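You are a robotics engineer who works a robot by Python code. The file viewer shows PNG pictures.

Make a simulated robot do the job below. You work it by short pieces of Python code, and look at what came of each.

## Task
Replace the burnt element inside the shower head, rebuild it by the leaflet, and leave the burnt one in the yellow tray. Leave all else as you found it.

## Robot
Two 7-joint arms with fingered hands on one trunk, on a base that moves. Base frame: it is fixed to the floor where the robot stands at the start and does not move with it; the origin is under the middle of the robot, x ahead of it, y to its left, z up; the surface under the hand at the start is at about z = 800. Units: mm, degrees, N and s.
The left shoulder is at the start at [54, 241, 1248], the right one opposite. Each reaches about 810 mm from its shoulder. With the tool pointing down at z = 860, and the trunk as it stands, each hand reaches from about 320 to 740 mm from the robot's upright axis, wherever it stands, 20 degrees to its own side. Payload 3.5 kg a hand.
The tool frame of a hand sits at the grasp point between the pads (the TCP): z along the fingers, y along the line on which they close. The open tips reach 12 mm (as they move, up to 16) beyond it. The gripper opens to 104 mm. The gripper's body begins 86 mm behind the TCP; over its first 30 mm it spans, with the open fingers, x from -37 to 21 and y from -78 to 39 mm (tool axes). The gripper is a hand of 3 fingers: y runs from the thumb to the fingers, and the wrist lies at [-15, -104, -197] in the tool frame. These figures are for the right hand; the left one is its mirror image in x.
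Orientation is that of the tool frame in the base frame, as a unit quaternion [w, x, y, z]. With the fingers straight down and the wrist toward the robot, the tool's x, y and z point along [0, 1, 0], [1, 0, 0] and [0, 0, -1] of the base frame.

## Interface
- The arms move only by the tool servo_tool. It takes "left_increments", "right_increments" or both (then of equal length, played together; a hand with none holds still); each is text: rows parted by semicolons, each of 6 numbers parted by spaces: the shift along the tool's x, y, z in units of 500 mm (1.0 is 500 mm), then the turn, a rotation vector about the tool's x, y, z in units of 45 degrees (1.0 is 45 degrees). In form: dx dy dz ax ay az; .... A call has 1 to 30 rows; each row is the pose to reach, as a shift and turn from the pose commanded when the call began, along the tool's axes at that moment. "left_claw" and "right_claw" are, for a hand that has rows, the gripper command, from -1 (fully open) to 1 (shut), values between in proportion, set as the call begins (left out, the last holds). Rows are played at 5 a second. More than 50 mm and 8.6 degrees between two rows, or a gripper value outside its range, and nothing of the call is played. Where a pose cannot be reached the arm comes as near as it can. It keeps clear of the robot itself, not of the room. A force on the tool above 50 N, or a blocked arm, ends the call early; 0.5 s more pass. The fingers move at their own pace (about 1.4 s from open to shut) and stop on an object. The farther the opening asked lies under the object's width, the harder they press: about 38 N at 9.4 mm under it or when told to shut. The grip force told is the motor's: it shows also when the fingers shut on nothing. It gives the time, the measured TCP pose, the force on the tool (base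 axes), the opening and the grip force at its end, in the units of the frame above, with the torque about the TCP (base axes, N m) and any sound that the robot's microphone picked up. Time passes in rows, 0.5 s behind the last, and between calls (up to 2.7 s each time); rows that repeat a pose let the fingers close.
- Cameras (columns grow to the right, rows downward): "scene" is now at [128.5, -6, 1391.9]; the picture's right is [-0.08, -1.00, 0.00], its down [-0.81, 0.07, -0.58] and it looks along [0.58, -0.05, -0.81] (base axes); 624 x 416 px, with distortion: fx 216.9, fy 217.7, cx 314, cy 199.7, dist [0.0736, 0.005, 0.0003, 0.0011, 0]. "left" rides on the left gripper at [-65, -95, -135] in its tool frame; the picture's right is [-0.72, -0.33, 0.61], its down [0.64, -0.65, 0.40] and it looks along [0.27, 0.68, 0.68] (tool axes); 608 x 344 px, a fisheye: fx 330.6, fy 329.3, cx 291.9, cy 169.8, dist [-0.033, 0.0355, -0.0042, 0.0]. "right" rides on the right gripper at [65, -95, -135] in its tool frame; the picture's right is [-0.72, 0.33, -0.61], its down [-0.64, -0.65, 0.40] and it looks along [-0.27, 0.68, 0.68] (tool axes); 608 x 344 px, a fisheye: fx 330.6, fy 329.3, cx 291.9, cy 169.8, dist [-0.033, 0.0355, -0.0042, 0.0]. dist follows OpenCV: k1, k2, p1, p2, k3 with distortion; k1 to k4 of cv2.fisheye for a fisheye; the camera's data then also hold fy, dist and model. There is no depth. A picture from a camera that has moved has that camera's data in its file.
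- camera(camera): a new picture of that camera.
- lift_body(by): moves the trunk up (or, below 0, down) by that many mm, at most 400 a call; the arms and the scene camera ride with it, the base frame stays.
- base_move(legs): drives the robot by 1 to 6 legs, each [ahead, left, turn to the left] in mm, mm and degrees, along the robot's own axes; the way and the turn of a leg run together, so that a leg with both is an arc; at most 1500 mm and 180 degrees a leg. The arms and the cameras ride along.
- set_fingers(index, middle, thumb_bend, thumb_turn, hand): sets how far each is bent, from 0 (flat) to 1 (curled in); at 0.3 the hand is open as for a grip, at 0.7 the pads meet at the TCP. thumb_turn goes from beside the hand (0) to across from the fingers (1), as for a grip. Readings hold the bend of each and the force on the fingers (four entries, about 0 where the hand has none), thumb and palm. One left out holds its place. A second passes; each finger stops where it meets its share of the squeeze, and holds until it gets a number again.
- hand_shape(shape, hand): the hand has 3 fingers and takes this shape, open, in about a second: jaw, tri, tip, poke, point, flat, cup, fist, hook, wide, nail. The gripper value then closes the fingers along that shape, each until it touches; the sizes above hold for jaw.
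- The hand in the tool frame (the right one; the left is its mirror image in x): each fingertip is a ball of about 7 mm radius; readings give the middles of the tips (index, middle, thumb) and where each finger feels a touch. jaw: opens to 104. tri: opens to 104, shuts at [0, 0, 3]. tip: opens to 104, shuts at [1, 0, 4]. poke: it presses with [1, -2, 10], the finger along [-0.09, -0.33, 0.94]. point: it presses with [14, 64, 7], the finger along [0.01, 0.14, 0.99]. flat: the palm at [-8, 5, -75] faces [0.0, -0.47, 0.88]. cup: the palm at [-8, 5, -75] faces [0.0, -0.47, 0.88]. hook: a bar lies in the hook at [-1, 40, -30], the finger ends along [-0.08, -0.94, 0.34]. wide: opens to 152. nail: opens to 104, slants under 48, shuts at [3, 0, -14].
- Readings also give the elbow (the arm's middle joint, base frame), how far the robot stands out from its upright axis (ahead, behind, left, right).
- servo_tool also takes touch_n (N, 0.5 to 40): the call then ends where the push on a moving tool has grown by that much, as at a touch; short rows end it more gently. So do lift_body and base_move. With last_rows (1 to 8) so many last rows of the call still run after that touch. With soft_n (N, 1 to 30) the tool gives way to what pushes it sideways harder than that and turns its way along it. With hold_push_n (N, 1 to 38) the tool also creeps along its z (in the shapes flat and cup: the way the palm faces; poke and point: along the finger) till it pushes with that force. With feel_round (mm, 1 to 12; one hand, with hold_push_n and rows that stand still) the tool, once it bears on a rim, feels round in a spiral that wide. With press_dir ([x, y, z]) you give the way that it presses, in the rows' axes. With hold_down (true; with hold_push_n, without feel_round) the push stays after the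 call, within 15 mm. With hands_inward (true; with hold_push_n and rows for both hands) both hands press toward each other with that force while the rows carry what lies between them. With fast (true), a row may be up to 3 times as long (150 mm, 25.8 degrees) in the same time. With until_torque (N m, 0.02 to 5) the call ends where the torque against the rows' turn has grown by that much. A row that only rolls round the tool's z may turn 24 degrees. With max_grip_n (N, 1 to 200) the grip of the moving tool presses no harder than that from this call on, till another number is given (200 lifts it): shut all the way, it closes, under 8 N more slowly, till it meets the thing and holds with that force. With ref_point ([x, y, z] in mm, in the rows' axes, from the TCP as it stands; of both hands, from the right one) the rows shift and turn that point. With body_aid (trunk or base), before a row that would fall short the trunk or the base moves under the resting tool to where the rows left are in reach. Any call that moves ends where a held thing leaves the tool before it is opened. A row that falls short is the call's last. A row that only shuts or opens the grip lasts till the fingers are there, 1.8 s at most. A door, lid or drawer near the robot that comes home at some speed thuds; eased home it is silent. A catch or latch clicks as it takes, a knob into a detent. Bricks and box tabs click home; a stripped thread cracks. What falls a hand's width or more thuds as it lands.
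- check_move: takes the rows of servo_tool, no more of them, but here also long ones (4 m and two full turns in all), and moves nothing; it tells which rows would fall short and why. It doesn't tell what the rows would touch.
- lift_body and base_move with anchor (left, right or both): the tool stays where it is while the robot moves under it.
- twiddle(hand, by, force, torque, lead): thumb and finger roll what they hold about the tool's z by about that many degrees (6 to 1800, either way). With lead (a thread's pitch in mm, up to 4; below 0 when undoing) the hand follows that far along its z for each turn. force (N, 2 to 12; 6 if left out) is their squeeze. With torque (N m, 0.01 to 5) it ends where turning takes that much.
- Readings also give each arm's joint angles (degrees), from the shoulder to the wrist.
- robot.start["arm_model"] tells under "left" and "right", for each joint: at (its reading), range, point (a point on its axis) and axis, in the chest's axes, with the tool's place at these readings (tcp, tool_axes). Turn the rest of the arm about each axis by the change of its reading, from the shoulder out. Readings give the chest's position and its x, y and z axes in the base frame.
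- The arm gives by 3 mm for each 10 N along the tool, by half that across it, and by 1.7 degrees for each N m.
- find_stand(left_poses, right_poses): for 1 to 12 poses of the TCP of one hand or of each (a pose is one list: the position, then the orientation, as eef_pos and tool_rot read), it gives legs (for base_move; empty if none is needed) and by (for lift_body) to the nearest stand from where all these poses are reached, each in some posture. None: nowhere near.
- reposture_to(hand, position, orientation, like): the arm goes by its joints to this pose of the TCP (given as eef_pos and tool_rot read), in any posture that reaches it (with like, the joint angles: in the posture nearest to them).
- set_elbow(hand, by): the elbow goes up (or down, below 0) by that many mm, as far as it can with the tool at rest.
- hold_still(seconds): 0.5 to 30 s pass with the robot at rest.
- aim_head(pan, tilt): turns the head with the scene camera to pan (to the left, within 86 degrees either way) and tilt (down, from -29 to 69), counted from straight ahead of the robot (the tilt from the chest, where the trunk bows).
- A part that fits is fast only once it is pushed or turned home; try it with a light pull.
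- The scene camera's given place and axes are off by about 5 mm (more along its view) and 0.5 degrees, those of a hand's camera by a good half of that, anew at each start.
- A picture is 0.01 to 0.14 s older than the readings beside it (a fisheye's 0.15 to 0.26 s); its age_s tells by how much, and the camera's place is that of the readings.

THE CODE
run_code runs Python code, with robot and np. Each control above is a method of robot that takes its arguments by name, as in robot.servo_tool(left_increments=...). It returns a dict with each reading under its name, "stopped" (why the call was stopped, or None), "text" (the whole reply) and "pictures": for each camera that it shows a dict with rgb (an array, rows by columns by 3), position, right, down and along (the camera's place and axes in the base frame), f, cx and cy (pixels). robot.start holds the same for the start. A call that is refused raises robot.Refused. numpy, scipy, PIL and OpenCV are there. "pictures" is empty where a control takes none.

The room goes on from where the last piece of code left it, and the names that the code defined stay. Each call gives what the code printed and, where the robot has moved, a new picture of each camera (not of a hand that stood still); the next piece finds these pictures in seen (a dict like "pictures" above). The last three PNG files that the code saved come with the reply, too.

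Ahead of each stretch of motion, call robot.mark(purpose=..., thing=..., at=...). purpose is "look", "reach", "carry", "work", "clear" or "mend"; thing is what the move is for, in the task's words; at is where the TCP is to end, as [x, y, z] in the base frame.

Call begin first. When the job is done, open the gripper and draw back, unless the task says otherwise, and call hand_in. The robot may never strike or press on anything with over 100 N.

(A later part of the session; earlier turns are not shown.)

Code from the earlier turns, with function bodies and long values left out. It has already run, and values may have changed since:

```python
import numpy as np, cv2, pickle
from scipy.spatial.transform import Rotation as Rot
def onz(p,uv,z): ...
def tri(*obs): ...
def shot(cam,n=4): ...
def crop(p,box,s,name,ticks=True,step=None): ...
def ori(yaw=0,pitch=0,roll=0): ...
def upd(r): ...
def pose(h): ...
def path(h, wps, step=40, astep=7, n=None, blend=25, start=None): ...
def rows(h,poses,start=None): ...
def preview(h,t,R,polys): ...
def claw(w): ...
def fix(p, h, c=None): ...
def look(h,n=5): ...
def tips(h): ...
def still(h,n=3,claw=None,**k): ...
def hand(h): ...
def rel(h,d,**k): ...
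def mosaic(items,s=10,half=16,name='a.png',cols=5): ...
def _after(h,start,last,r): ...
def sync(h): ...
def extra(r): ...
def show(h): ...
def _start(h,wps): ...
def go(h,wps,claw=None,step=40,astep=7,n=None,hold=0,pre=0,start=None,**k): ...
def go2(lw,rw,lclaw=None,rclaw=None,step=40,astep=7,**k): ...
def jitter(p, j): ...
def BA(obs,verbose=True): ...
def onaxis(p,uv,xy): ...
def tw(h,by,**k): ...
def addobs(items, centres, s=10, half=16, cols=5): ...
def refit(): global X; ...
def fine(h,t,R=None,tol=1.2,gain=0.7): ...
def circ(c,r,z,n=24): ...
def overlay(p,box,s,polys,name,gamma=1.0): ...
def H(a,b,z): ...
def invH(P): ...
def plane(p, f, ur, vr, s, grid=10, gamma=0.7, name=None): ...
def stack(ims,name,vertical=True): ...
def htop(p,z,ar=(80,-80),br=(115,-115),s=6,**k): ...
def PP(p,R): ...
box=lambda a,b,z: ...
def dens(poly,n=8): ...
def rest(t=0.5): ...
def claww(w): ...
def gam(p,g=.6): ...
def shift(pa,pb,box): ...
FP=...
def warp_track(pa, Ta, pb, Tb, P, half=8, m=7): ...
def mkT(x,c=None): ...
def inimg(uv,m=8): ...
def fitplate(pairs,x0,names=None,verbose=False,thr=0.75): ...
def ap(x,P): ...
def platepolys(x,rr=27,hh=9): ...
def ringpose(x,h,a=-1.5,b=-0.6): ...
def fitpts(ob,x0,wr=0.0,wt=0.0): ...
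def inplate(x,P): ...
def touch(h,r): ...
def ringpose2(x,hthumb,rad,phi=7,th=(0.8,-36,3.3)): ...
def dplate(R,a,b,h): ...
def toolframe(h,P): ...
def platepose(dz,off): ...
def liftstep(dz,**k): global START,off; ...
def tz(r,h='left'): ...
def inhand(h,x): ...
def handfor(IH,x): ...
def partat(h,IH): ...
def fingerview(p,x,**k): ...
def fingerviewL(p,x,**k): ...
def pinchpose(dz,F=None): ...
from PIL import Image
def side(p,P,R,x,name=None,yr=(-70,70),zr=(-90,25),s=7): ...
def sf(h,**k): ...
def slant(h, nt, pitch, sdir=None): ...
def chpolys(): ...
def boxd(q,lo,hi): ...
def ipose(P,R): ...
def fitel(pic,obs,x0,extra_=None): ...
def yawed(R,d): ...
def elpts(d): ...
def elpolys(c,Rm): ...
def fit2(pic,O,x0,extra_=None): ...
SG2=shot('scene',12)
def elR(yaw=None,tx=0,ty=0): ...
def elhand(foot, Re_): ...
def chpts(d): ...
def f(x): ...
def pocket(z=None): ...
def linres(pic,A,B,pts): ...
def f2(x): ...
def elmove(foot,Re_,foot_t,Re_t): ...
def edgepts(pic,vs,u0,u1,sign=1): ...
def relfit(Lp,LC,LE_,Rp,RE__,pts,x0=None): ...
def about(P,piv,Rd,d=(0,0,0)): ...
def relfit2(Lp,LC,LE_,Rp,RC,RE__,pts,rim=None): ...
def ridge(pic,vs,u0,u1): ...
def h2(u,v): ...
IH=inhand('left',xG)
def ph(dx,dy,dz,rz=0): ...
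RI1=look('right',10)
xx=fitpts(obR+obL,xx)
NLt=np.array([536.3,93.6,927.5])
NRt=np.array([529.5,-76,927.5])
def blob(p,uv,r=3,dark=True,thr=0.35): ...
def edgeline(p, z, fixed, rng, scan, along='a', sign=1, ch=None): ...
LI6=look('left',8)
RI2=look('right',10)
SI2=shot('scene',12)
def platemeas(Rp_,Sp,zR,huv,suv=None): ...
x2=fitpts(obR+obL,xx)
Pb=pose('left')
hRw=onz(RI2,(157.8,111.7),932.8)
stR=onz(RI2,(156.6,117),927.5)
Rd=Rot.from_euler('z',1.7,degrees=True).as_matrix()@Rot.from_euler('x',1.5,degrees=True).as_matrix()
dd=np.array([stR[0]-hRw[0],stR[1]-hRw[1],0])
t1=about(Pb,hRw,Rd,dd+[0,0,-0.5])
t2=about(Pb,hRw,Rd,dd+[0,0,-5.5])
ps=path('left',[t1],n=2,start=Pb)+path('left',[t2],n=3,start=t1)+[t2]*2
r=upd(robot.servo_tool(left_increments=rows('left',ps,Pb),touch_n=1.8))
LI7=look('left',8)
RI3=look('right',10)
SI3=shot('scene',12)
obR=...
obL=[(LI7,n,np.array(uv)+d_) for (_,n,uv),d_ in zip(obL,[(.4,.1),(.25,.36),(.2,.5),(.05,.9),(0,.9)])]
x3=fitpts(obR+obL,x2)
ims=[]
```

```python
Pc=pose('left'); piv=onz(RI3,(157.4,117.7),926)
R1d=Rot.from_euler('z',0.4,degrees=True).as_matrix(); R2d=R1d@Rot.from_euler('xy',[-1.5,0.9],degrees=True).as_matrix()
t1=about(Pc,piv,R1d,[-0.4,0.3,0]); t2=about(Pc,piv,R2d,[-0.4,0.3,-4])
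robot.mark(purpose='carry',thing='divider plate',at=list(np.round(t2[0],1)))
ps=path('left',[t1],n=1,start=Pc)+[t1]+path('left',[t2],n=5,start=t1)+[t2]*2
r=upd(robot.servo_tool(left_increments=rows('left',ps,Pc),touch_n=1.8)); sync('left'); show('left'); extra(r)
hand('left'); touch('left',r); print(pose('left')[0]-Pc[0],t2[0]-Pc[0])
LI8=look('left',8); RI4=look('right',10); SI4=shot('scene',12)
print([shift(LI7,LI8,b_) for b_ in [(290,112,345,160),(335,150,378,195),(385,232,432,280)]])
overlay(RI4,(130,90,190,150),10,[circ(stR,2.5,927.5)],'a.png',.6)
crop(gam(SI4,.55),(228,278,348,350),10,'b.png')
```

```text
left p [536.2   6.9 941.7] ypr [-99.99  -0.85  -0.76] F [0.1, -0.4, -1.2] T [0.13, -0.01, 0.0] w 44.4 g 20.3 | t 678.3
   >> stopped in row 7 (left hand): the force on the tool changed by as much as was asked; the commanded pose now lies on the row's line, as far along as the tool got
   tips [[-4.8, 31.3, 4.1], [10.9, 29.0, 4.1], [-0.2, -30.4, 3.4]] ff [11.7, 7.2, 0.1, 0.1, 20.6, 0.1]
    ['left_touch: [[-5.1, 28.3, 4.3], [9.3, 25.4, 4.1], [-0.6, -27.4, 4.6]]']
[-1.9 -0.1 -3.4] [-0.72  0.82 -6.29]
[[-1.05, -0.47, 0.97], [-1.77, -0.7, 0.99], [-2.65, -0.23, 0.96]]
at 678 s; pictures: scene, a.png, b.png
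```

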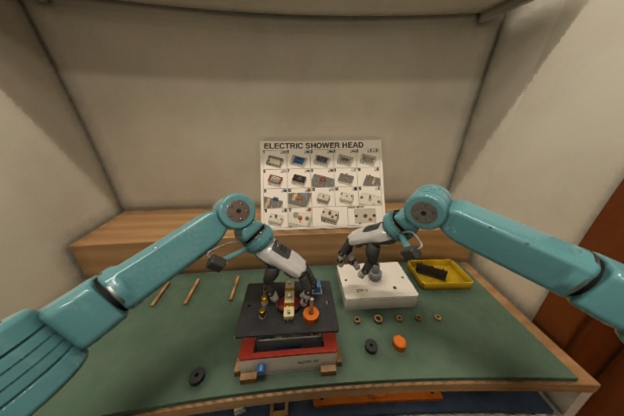

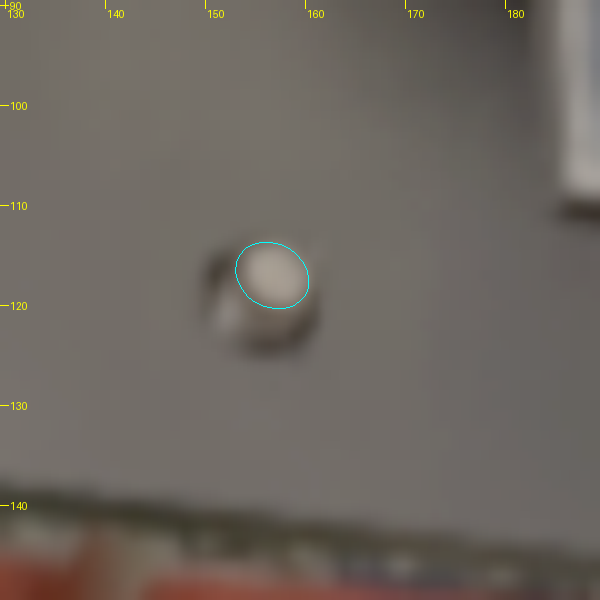

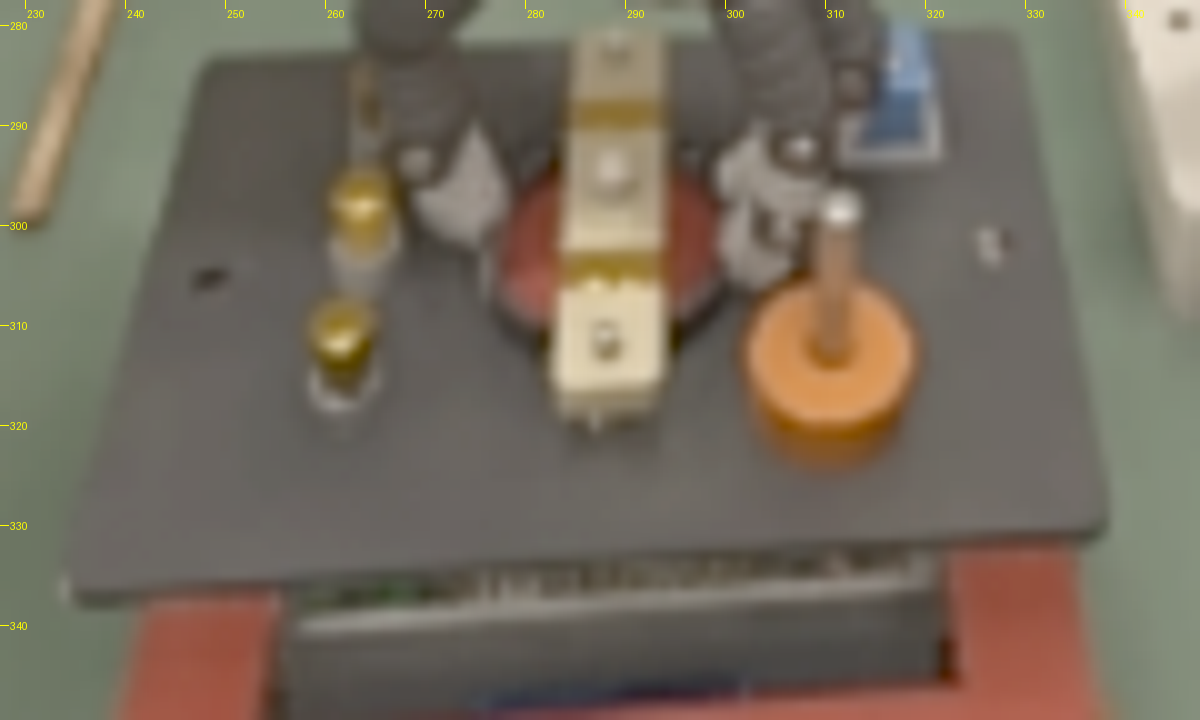

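```python
platemeas(RI4,SI4,925,(155.4,119.6))
obR=[(RI4,n,warp_track(RI3,mkT(x3),RI4,mkT(x3+[-1.9,0,-2.5,0,0.9,.5]),FP[n],half=5,m=6)[0]) for n in ('s1','s2','s3')]+[(RI4,'hR',(155.4,119.6))]
obL4=[(LI8,n,np.array(uv)+d_) for (_,n,uv),d_ in zip(obL,[(-1.05,-.47),(-1.77,-.7),(-1.8,-.3),(-2.65,-.23),(-2.6,0)])]
x4=fitpts(obR+obL4,x3); print(ap(x4,FP['hL'])-NLt,ap(x4,FP['hR'])-NRt)
for nm,uv,z in [('hL',(248.4,305.6),931.5),('hR',(326.5,302.0),ap(x4,FP['hR'])[2])]: print(nm,invH(onz(SI4,uv,z+5.9)))
ims=[]
for pic in (SG2,SI3,SI4):
    crop(gam(pic,.6),(241,297,257,317),26,'t.png',step=2); ims.append(Image.open('t.png').copy())
stack(ims,'a.png',vertical=False)
```

```text
right edge -0.05 -101.26 0.15 far edge -0.66 64.57 0.18
hole R - stud [-0.01 -0.4  -2.5 ]
shift [-0.44, -1.08, 56.62] rot [2.21, 1.22, -0.41] res [0.7, 0.4, 0.3, 2.0, 2.0, 2.5, 1.3, 0.5, 2.3]
[-0.31 -0.39  4.32] [-1.21 -0.29 -2.08]
hL [-10.18  83.21 937.4 ]
hR [ -8.47 -81.7  931.32]
at 678 s; pictures: t.png, a.png
```

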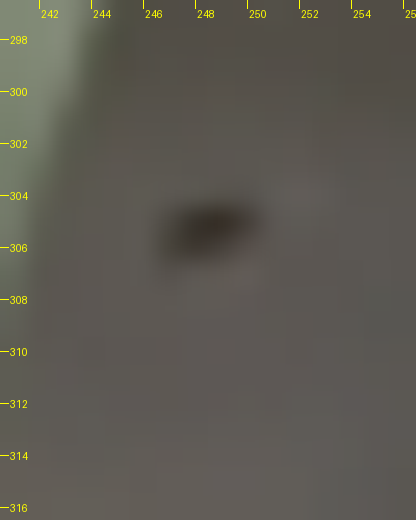

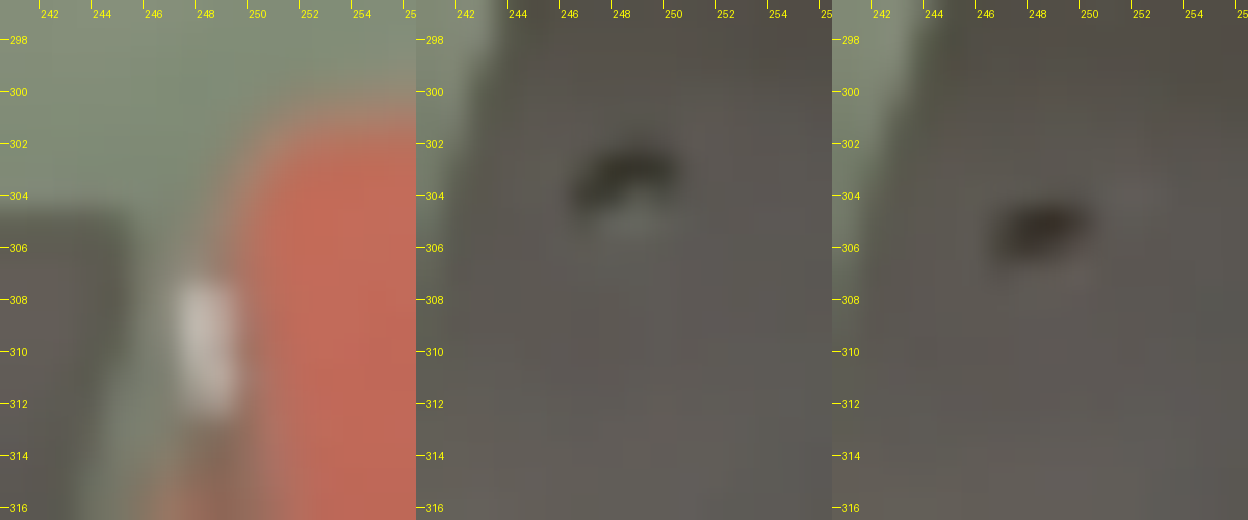

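```python
Pd=pose('left'); piv=onz(RI4,(155.4,119.6),924)
t1=about(Pd,piv,Rot.from_euler('zy',[-0.85,-0.5],degrees=True).as_matrix(),[0.4,0.8,-0.5])
robot.mark(purpose='carry',thing='divider plate',at=list(np.round(t1[0],1)))
ps=path('left',[t1],n=5,start=Pd)+[t1]*2
r=upd(robot.servo_tool(left_increments=rows('left',ps,Pd),touch_n=3)); sync('left'); show('left'); extra(r)
hand('left'); touch('left',r); print(pose('left')[0]-Pd[0],t1[0]-Pd[0])
LI9=look('left',8); RI5=look('right',10); SI5=shot('scene',12)
print([shift(LI7,LI9,b_) for b_ in [(290,112,345,160),(335,150,378,195),(385,232,432,280)]])
overlay(RI5,(130,90,190,150),10,[circ(stR,2.5,927.5)],'a.png',.6)
crop(gam(SI5,.55),(228,278,348,350),10,'b.png')
```

```text
left p [538.9   7.8 941.9] ypr [-100.91   -0.39   -0.73] F [-0.9, -0.9, -2.4] T [-0.01, 0.0, 0.1] w 44.0 g 20.8 | t 679.9
   tips [[-6.5, 31.7, 4.4], [10.9, 29.0, 4.1], [-0.2, -30.4, 3.4]] ff [11.5, 6.5, 0.1, 0.1, 18.0, 0.1]
    ['left_touch: [[-6.4, 28.2, 3.5], [8.7, 24.4, 4.2], [-0.7, -25.9, 2.5]]']
[2.7 0.9 0.2] [ 1.48  0.7  -0.43]
[[2.51, -0.22, 0.98], [2.26, 0.08, 0.99], [1.01, -0.05, 0.99]]
at 680 s; pictures: scene, a.png, b.png
```

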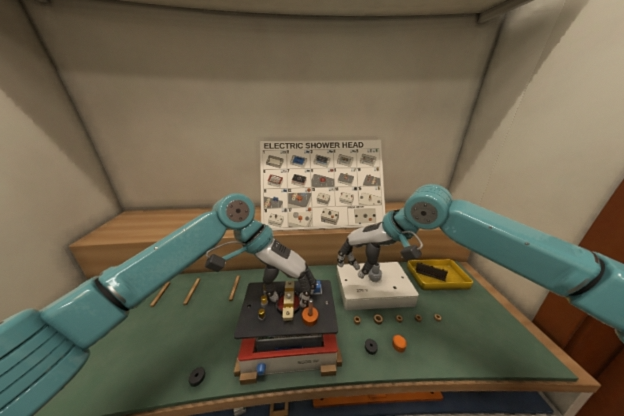

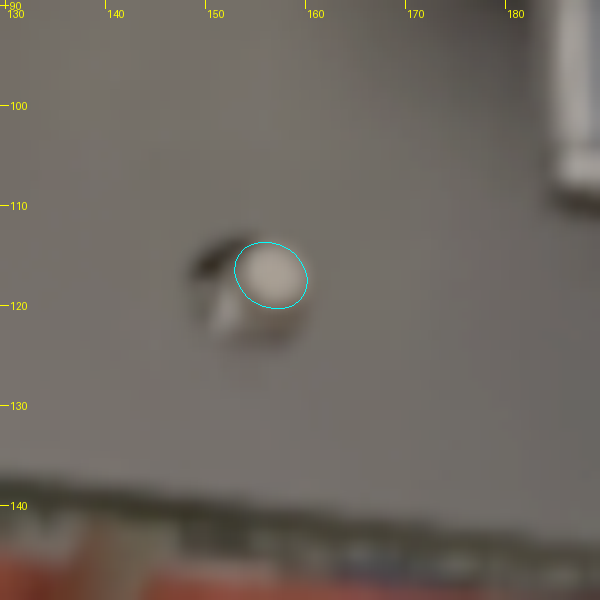

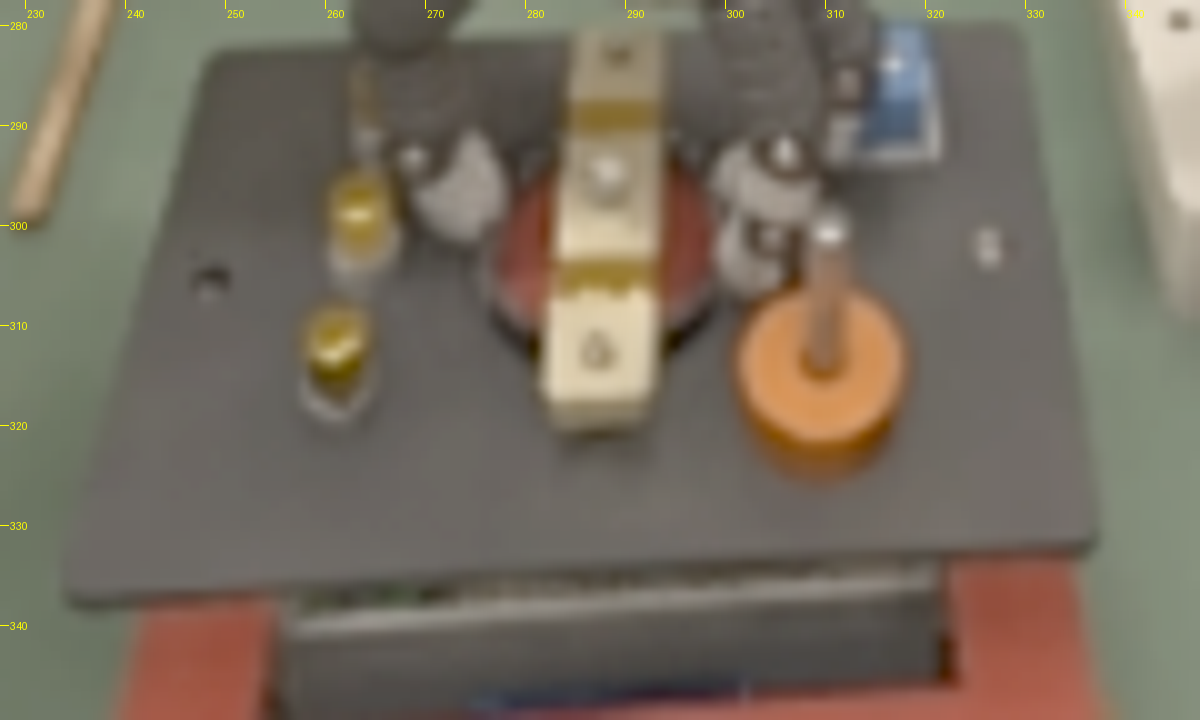

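```python
Pe=pose('left'); piv=H(0,0,928)
Rd=Rot.from_euler('zxy',[0.4,-0.7,0.6],degrees=True).as_matrix()
t1=about(Pe,piv,Rd,[-0.5,-0.2,-6]); t2=about(Pe,piv,Rd,[-0.6,-0.2,-24])
robot.mark(purpose='carry',thing='divider plate',at=list(np.round(t2[0]+[0,0,-31],1)))
r=go('left',[t1,t2],step=4,touch_n=2.5,hold=1,start=Pe)
hand('left'); touch('left',r); print(pose('left')[0]-Pe[0])
LJ0=look('left',6); RI6=look('right',8); SI6=shot('scene',10)
print([shift(LI7,LJ0,b_) for b_ in [(290,112,345,160),(335,150,378,195),(385,232,432,280)]])
crop(gam(RI6,.6),(40,40,260,200),5,'a.png')
crop(gam(SI6,.55),(228,278,348,360),10,'b.png')
```

```text
left p [538.2   9.5 931.4] ypr [-100.78    0.06   -0.68] F [-0.5, 0.6, -3.4] T [0.01, -0.05, 0.02] w 44.1 g 20.1 | t 681.3
   >> stopped in row 5 (left hand): the force on the tool changed by as much as was asked; the commanded pose now lies on the row's line, as far along as the tool got
   tips [[-6.5, 31.7, 4.4], [10.9, 29.0, 4.1], [-0.2, -30.4, 3.4]] ff [11.7, 6.9, 0.1, 0.0, 18.8, 0.0]
    ['left_touch: [[-7.1, 28.4, 4.1], [9.2, 25.0, 3.5], [-0.2, -26.4, 2.8]]']
[ -0.7   1.7 -10.5]
[[2.6, -0.36, 0.98], [2.41, 0.04, 0.99], [1.11, 0.23, 0.99]]
at 681 s; pictures: scene, left, a.png, b.png
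```

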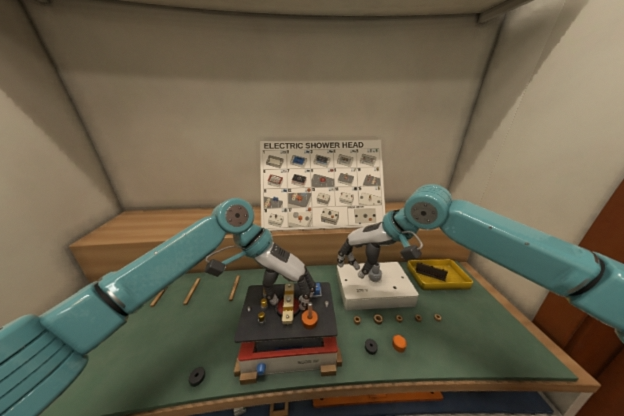

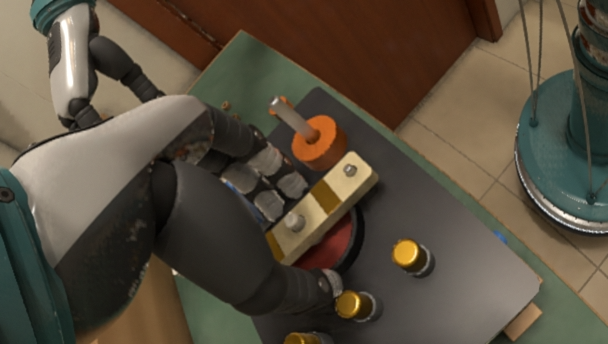

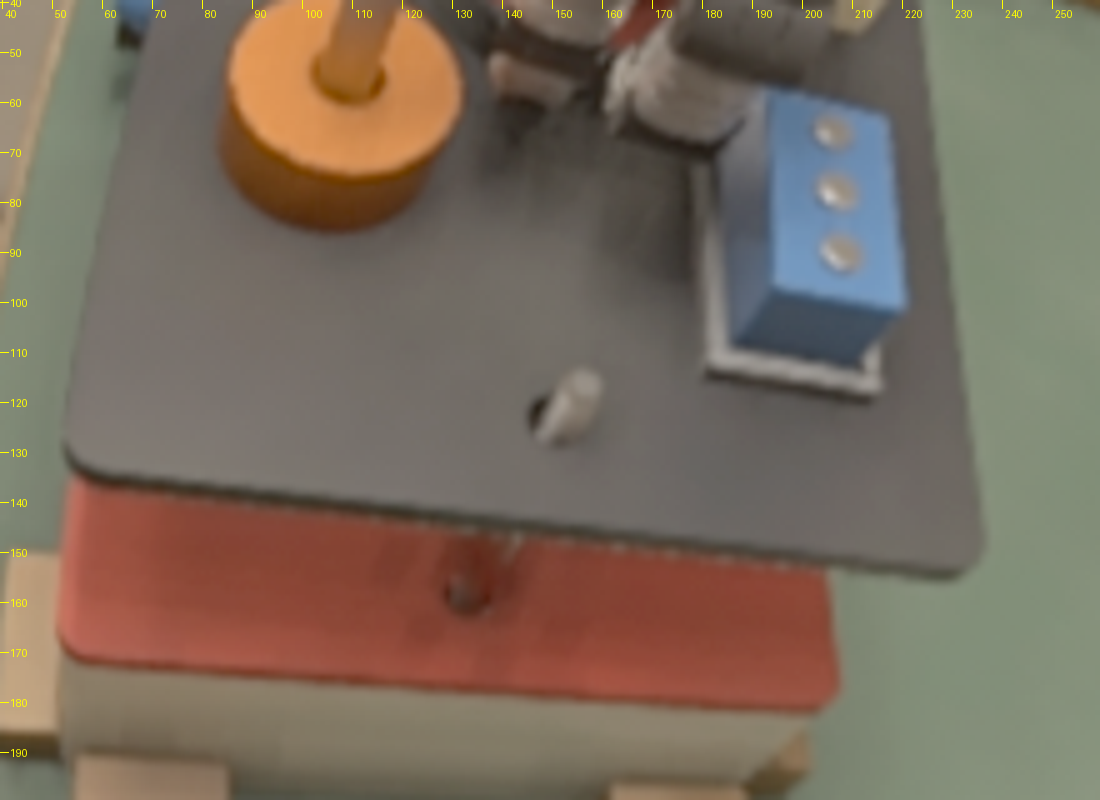

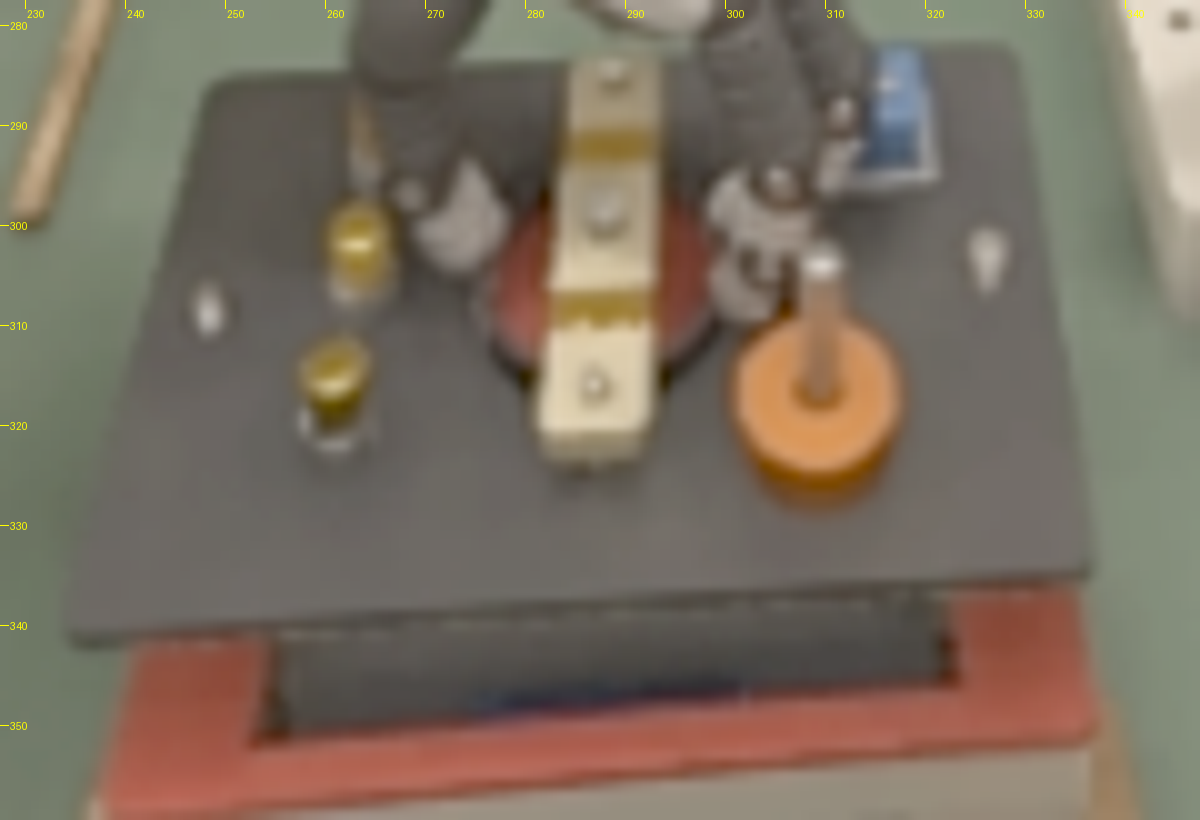

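```python
Pf=pose('left'); piv=H(0,0,915)
Rd=Rot.from_euler('zxy',[0.2,-0.6,0.0],degrees=True).as_matrix()
t1=about(Pf,piv,Rd,[0.2,-1.4,-1]); t2=about(Pf,piv,Rd,[0.2,-1.5,-52])
robot.mark(purpose='carry',thing='divider plate',at=list(np.round(t2[0]+[0,0,7],1)))
ps=[t1,t1]+path('left',[t2],step=4.5,start=t1)
r=upd(robot.servo_tool(left_increments=rows('left',ps,Pf),touch_n=4)); sync('left'); show('left'); extra(r)
hand('left'); touch('left',r); print(pose('left')[0]-Pf[0])
rest(0.5); show('left')
LJ1=look('left',6); RI7=look('right',8); SI7=shot('scene',10)
print([shift(LI7,LJ1,b_) for b_ in [(290,112,345,160),(335,150,378,195),(385,232,432,280)]])
crop(gam(RI7,.6),(40,40,260,220),5,'a.png')
crop(gam(SI7,.55),(228,285,348,375),10,'b.png')
```

```text
left p [537.9   7.5 885.5] ypr [-100.32    0.87   -0.73] F [0.2, 2.7, -1.8] T [0.03, -0.01, 0.06] w 43.8 g 20.0 | t 684.9
   >> stopped in row 15 (left hand): the force on the tool changed by as much as was asked; the commanded pose now lies on the row's line, as far along as the tool got
   tips [[-5.6, 31.7, 4.2], [10.9, 29.0, 4.1], [-0.3, -32.1, 3.0]] ff [11.3, 6.7, 0.1, 0.1, 20.3, 0.0]
    ['left_touch: [[-5.9, 26.9, 4.3], [9.0, 23.6, 3.5], [-1.3, -26.3, 3.1]]']
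[ -0.3  -2.  -45.9]
left p [537.9   7.5 885.4] ypr [-100.32    0.87   -0.73] F [0.1, 1.7, -1.5] T [0.0, 0.0, 0.0] w 43.8 g 20.0 | t 685.4
[[1.2, 0.21, 0.94], [1.31, -0.19, 0.99], [1.55, -1.1, 0.98]]
at 685 s; pictures: scene, left, a.png, b.png
```

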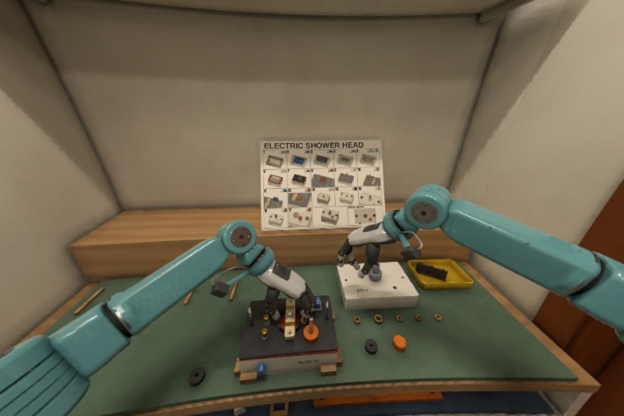

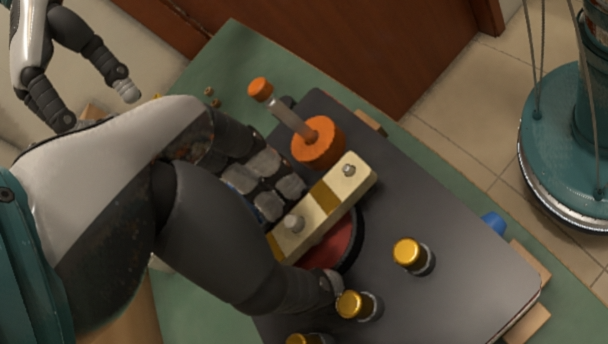

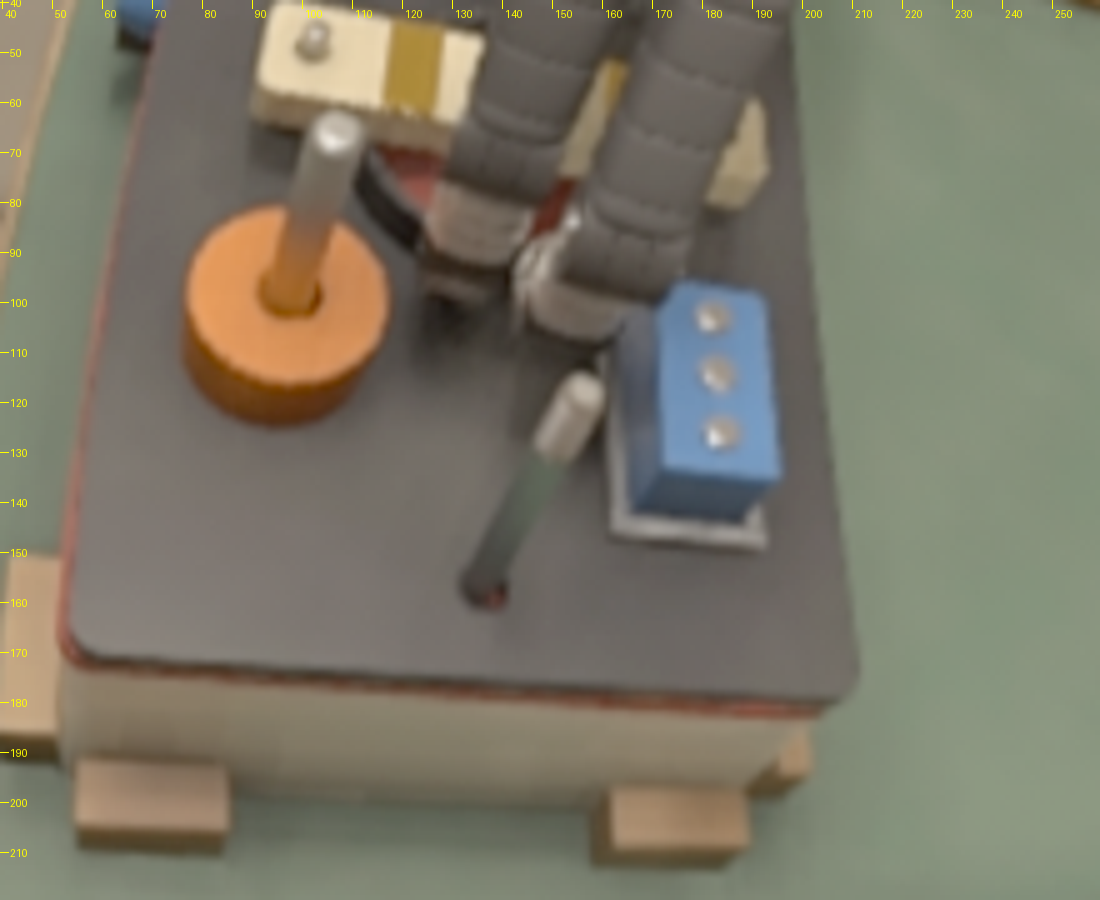

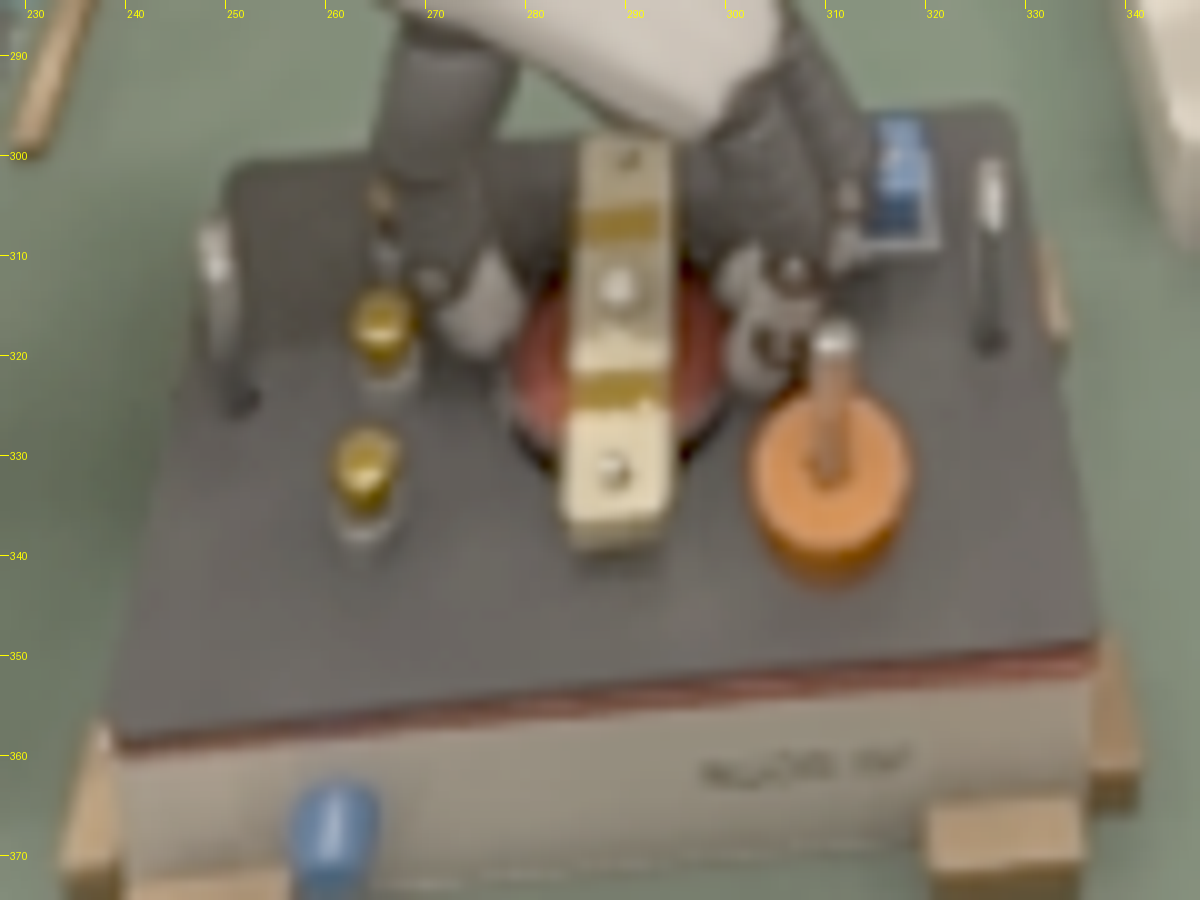

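```python
Pg=pose('left')
robot.mark(purpose='carry',thing='divider plate',at=list(np.round(Pg[0]+[-0.7,1,-1.2],1)))
r=go('left',[(Pg[0]+[-0.7,1.0,-1.8],Pg[1])],step=1.2,touch_n=4,hold=1,start=Pg)
Ph=pose('left')
robot.mark(purpose='clear',thing='divider plate',at=list(np.round(Ph[0]+[0,0,60],1)))
r=still('left',4,claw=claw(52)); hand('left'); touch('left',r)
r=go('left',[(Ph[0]+[0,-0.5,10],Ph[1]),(Ph[0]+[0,0,32],Ph[1]),(Ph[0]+[-3,22,62],ori(-72,8,0))],step=9,astep=7,hold=2,start=Ph)
hand('left')
LJ2=look('left',8); RI8=look('right',10); SI8=shot('scene',10)
crop(gam(RI8,.6),(40,0,260,220),4.5,'a.png')
overlay(LJ2,(230,100,560,344),3.5,platepolys(np.zeros(6)),'b.png',.6)
```

```text
left p [537.6   8.  885.1] ypr [-100.32    0.87   -0.73] F [0.8, 0.0, -1.5] T [0.02, 0.01, 0.01] w 43.8 g 20.3 | t 686.8
   >> stopped in row 4 (left hand): the force on the tool changed by as much as was asked; the commanded pose now lies on the row's line, as far along as the tool got
left p [537.6   7.9 885.1] ypr [-100.32    0.86   -0.61] F [0.4, -0.5, 0.3] T [0.02, -0.01, -0.03] w 52.9 g 0.0 | t 688.2
   tips [[-5.5, 33.1, 3.8], [11.6, 32.9, 4.1], [-0.1, -35.0, 2.9]] ff [0.2, 0.1, 0.1, 0.0, 0.0, 0.0]
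    []
left p [532.9  28.2 947.9] ypr [-72.01   8.15   0.1 ] F [-0.3, -0.7, -0.5] T [0.03, 0.01, -0.01] w 52.5 g 0.0 | t 690.6
   tips [[-5.5, 33.1, 3.8], [11.6, 32.9, 4.1], [-0.1, -35.0, 2.9]] ff [0.0, 0.0, 0.0, 0.0, 0.1, 0.1]
at 691 s; pictures: scene, left, a.png, b.png
```

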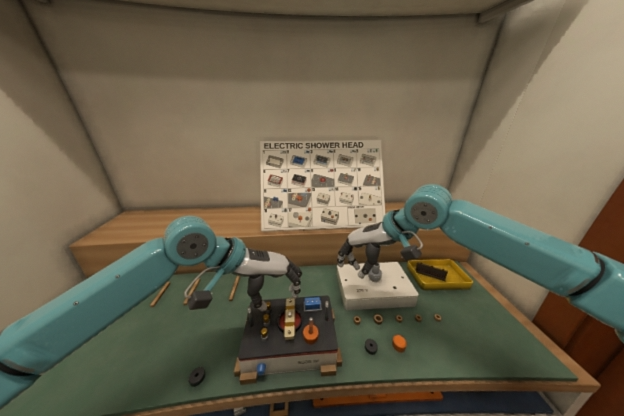

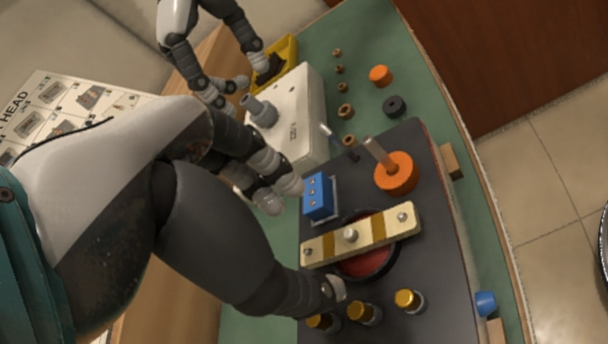

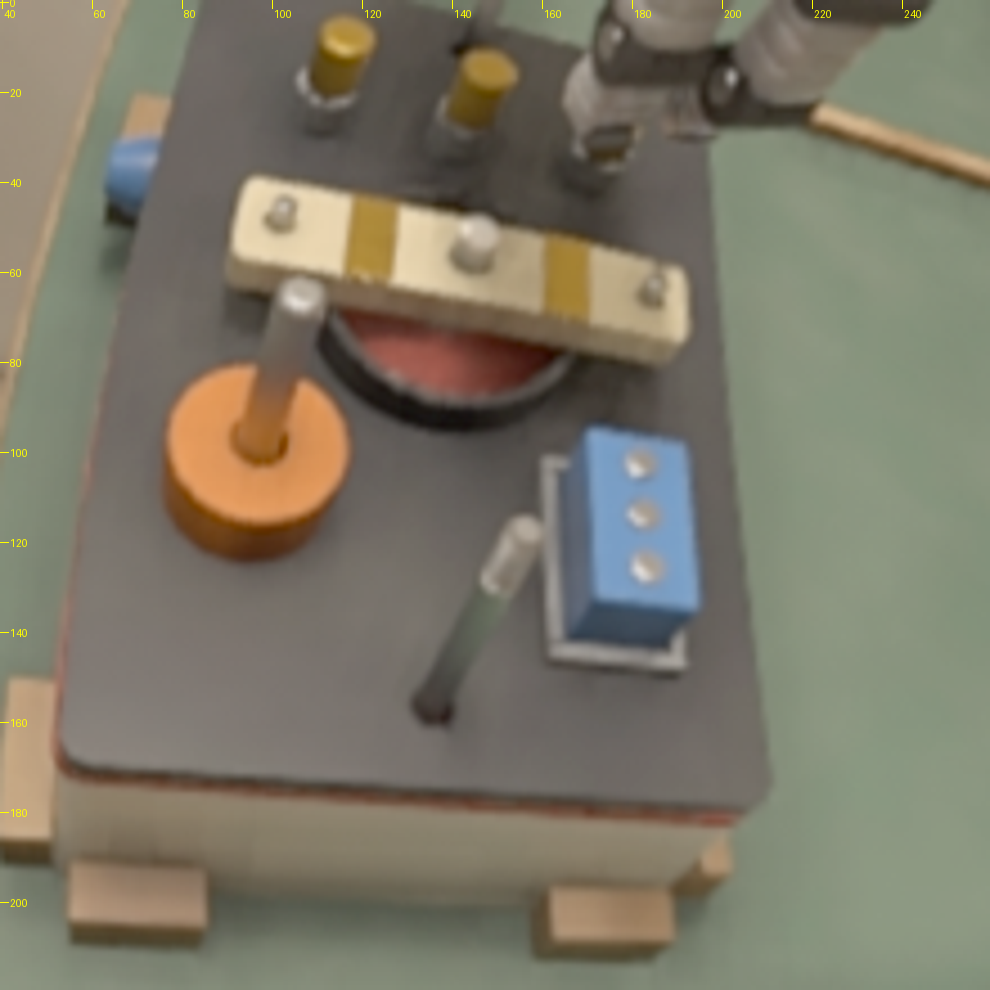

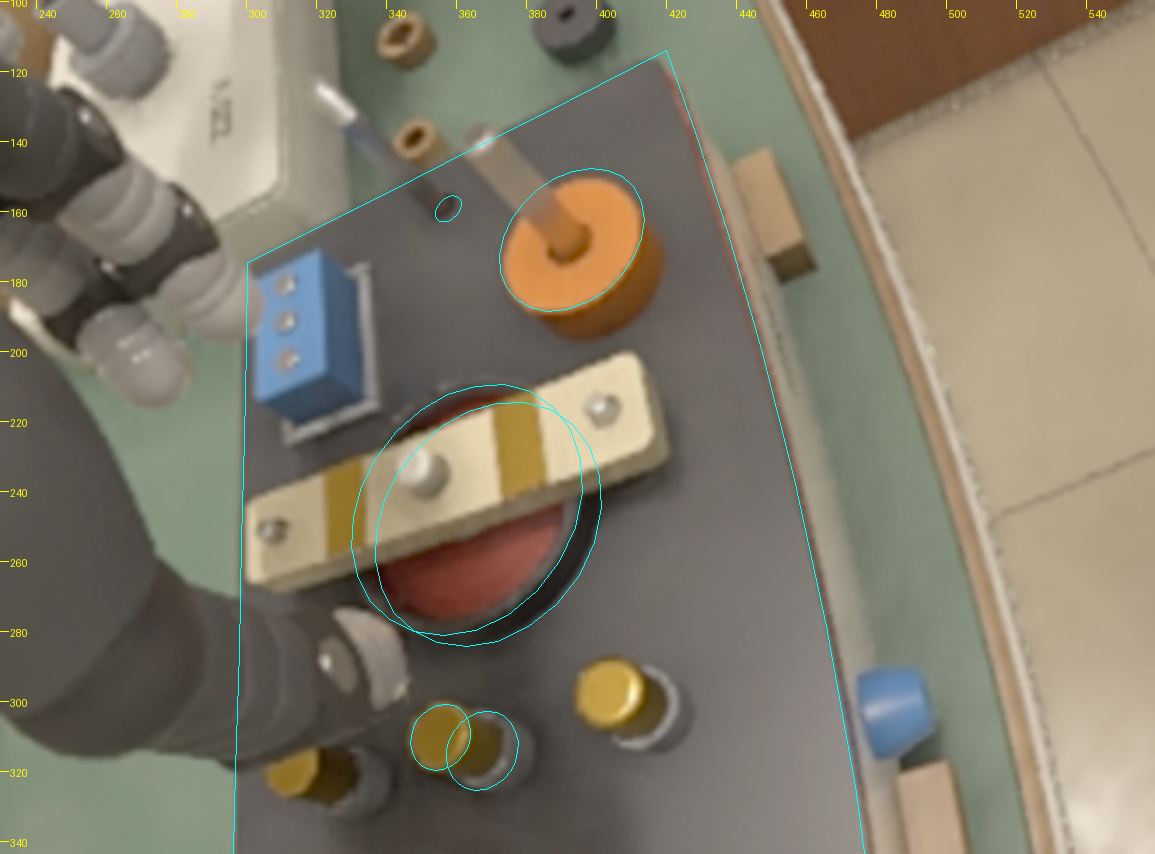

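```python
ob=[(RI8,n,uv) for n,uv in dict(s1=(181.7,102.7),s2=(182.3,113.7),s3=(183.2,125.3),sh=(106.3,65.3),p1=(102.3,46),p2=(184.7,62.7),b1=(116.7,7.7),b2=(148.3,15.3)).items()]+[(LJ2,n,uv) for n,uv in dict(s1=(311.7,202.3),s2=(311.5,191.3),s3=(311.5,181),sh=(367,140.3),p1=(401,215.7),p2=(307,250.7),b1=(403.3,297.7),b2=(355.3,310.3)).items()]
xS=fitpts(ob,np.zeros(6),wr=1)
for n in ('b1','b2','s2','sh','p1','p2'):
    X,e=tri(*[(p_,uv) for p_,m,uv in ob if m==n]); print(n,X-ap(xS,FP[n]),e)
robot.mark(purpose='reach',thing='brass pin',at=list(np.round(ap(xS,FP['b2'])+[0,0,20],1)))
r=upd(robot.hand_shape(shape='poke',hand='left')); sync('left')
PK2=np.array([-4.5,3,11.5]); RP2_=ori(-28,16,3)
def pk(P,dz=0): return (np.array(P,float)+[0,0,dz]-RP2_@PK2,RP2_)
B2=ap(xS,FP['b2'])
r=go('left',[pk(B2+[0,-8,0],38),pk(B2,8)],step=14,hold=3)
hand('left')
LJ3=look('left',6); RI9=look('right',8)
cp=pose('left')[0]+pose('left')[1]@PK2; print(cp-B2)
overlay(LJ3,(230,160,420,330),5,[[B2,B2+[0,0,15]],[cp]],'b.png',.6)
overlay(RI9,(100,0,200,70),9,[[B2,B2+[0,0,15]],[cp]],'a.png',.6)
```

```text
shift [0.48, -0.82, -1.24] rot [0.04, -0.16, 0.07] res [0.8, 0.7, 0.5, 0.9, 1.0, 0.9, 0.3, 0.4, 0.6, 0.8, 0.8, 0.7, 2.5, 1.7, 0.6, 1.2]
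b1 [ 0.13 -0.05 -0.19] [0.27 0.27]
b2 [ 0.15  0.54 -0.69] [0.25 0.25]
s2 [ 0.24  0.03 -0.41] [0.54 0.54]
sh [-0.19  0.42 -0.12] [0.41 0.41]
p1 [-0.6  -1.23  1.04] [0.37 0.37]
p2 [-0.93 -0.51  1.45] [0.22 0.22]
left p [533.1  66.8 913.2] ypr [-27.87  16.08   3.09] F [0.0, 0.2, -0.7] T [0.01, 0.0, 0.0] w 0.0 g 0.0 | t 695.0
   tips [[-2.3, 0.3, 3.8], [8.8, -4.2, -47.1], [-6.1, -2.8, -41.1]] ff [0.1, 0.0, 0.0, 0.0, 0.0, 0.0]
[2.52 0.67 7.67]
at 695 s; pictures: scene, left, b.png, a.png
```

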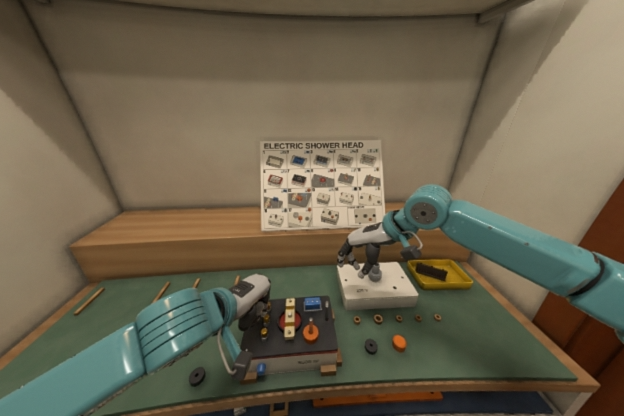

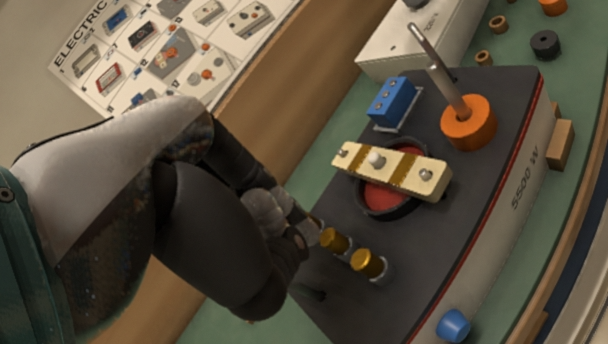

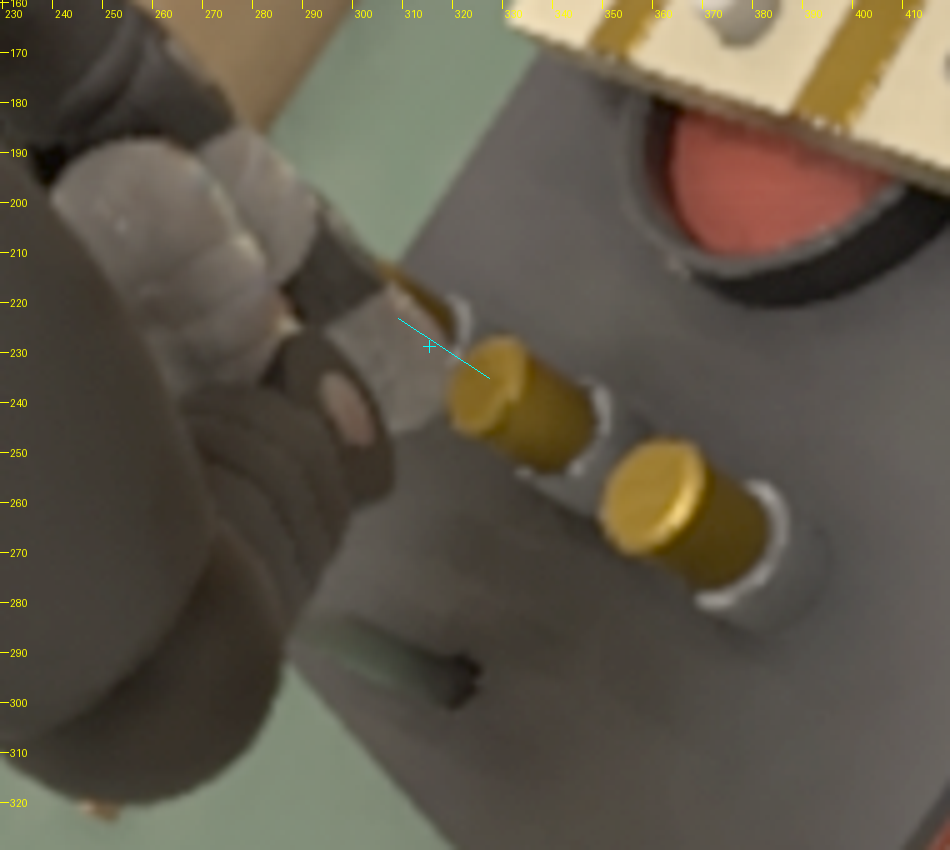

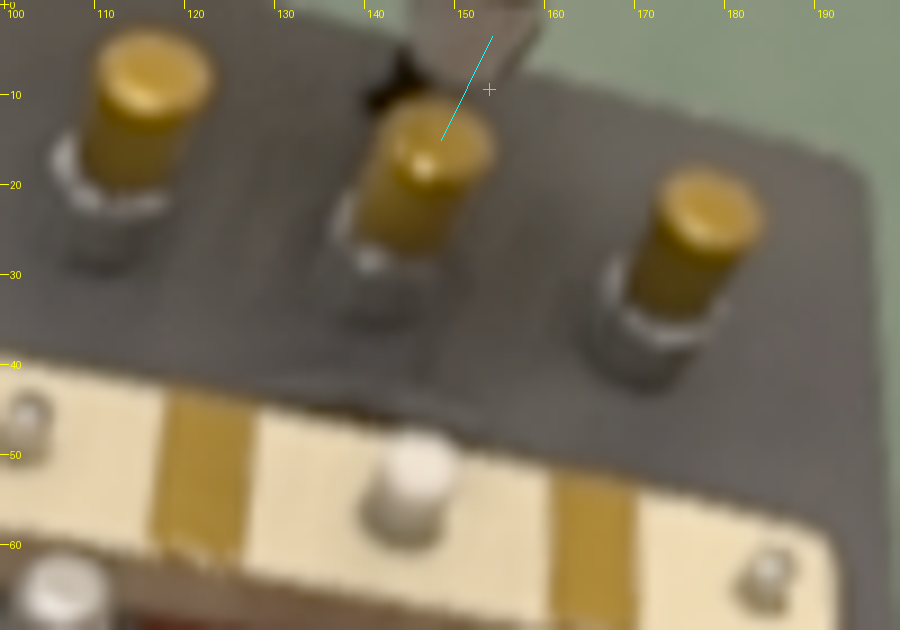

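```python
Pi=pose('left')
robot.mark(purpose='work',thing='brass pin',at=list(np.round(Pi[0]+[-1.5,0,-8],1)))
r=go('left',[(Pi[0]+[-1.5,-0.3,-5],Pi[1]),(Pi[0]+[-1.5,-0.3,-15],Pi[1])],step=2.5,touch_n=14,hold=1,start=Pi)
hand('left'); touch('left',r); print(pose('left')[0]-Pi[0])
RJ0=look('right',8)
overlay(RJ0,(100,0,200,70),9,[[B2,B2+[0,0,15]]],'a.png',.6)
```

```text
left p [532.   67.  905.6] ypr [-27.94  16.92   3.14] F [0.3, 1.6, 11.8] T [-0.02, -0.02, -0.03] w 0.0 g 0.1 | t 697.4
   >> heard: snap
   tips [[-2.3, -0.6, 3.0], [8.8, -4.2, -47.1], [-6.1, -2.8, -41.1]] ff [11.3, 0.1, 0.1, 0.1, 0.1, 0.1]
    ['left_touch: [[-5.2, 3.1, 10.2], -, -]']
[-1.1  0.2 -7.6]
at 697 s; pictures: scene, left, a.png
```

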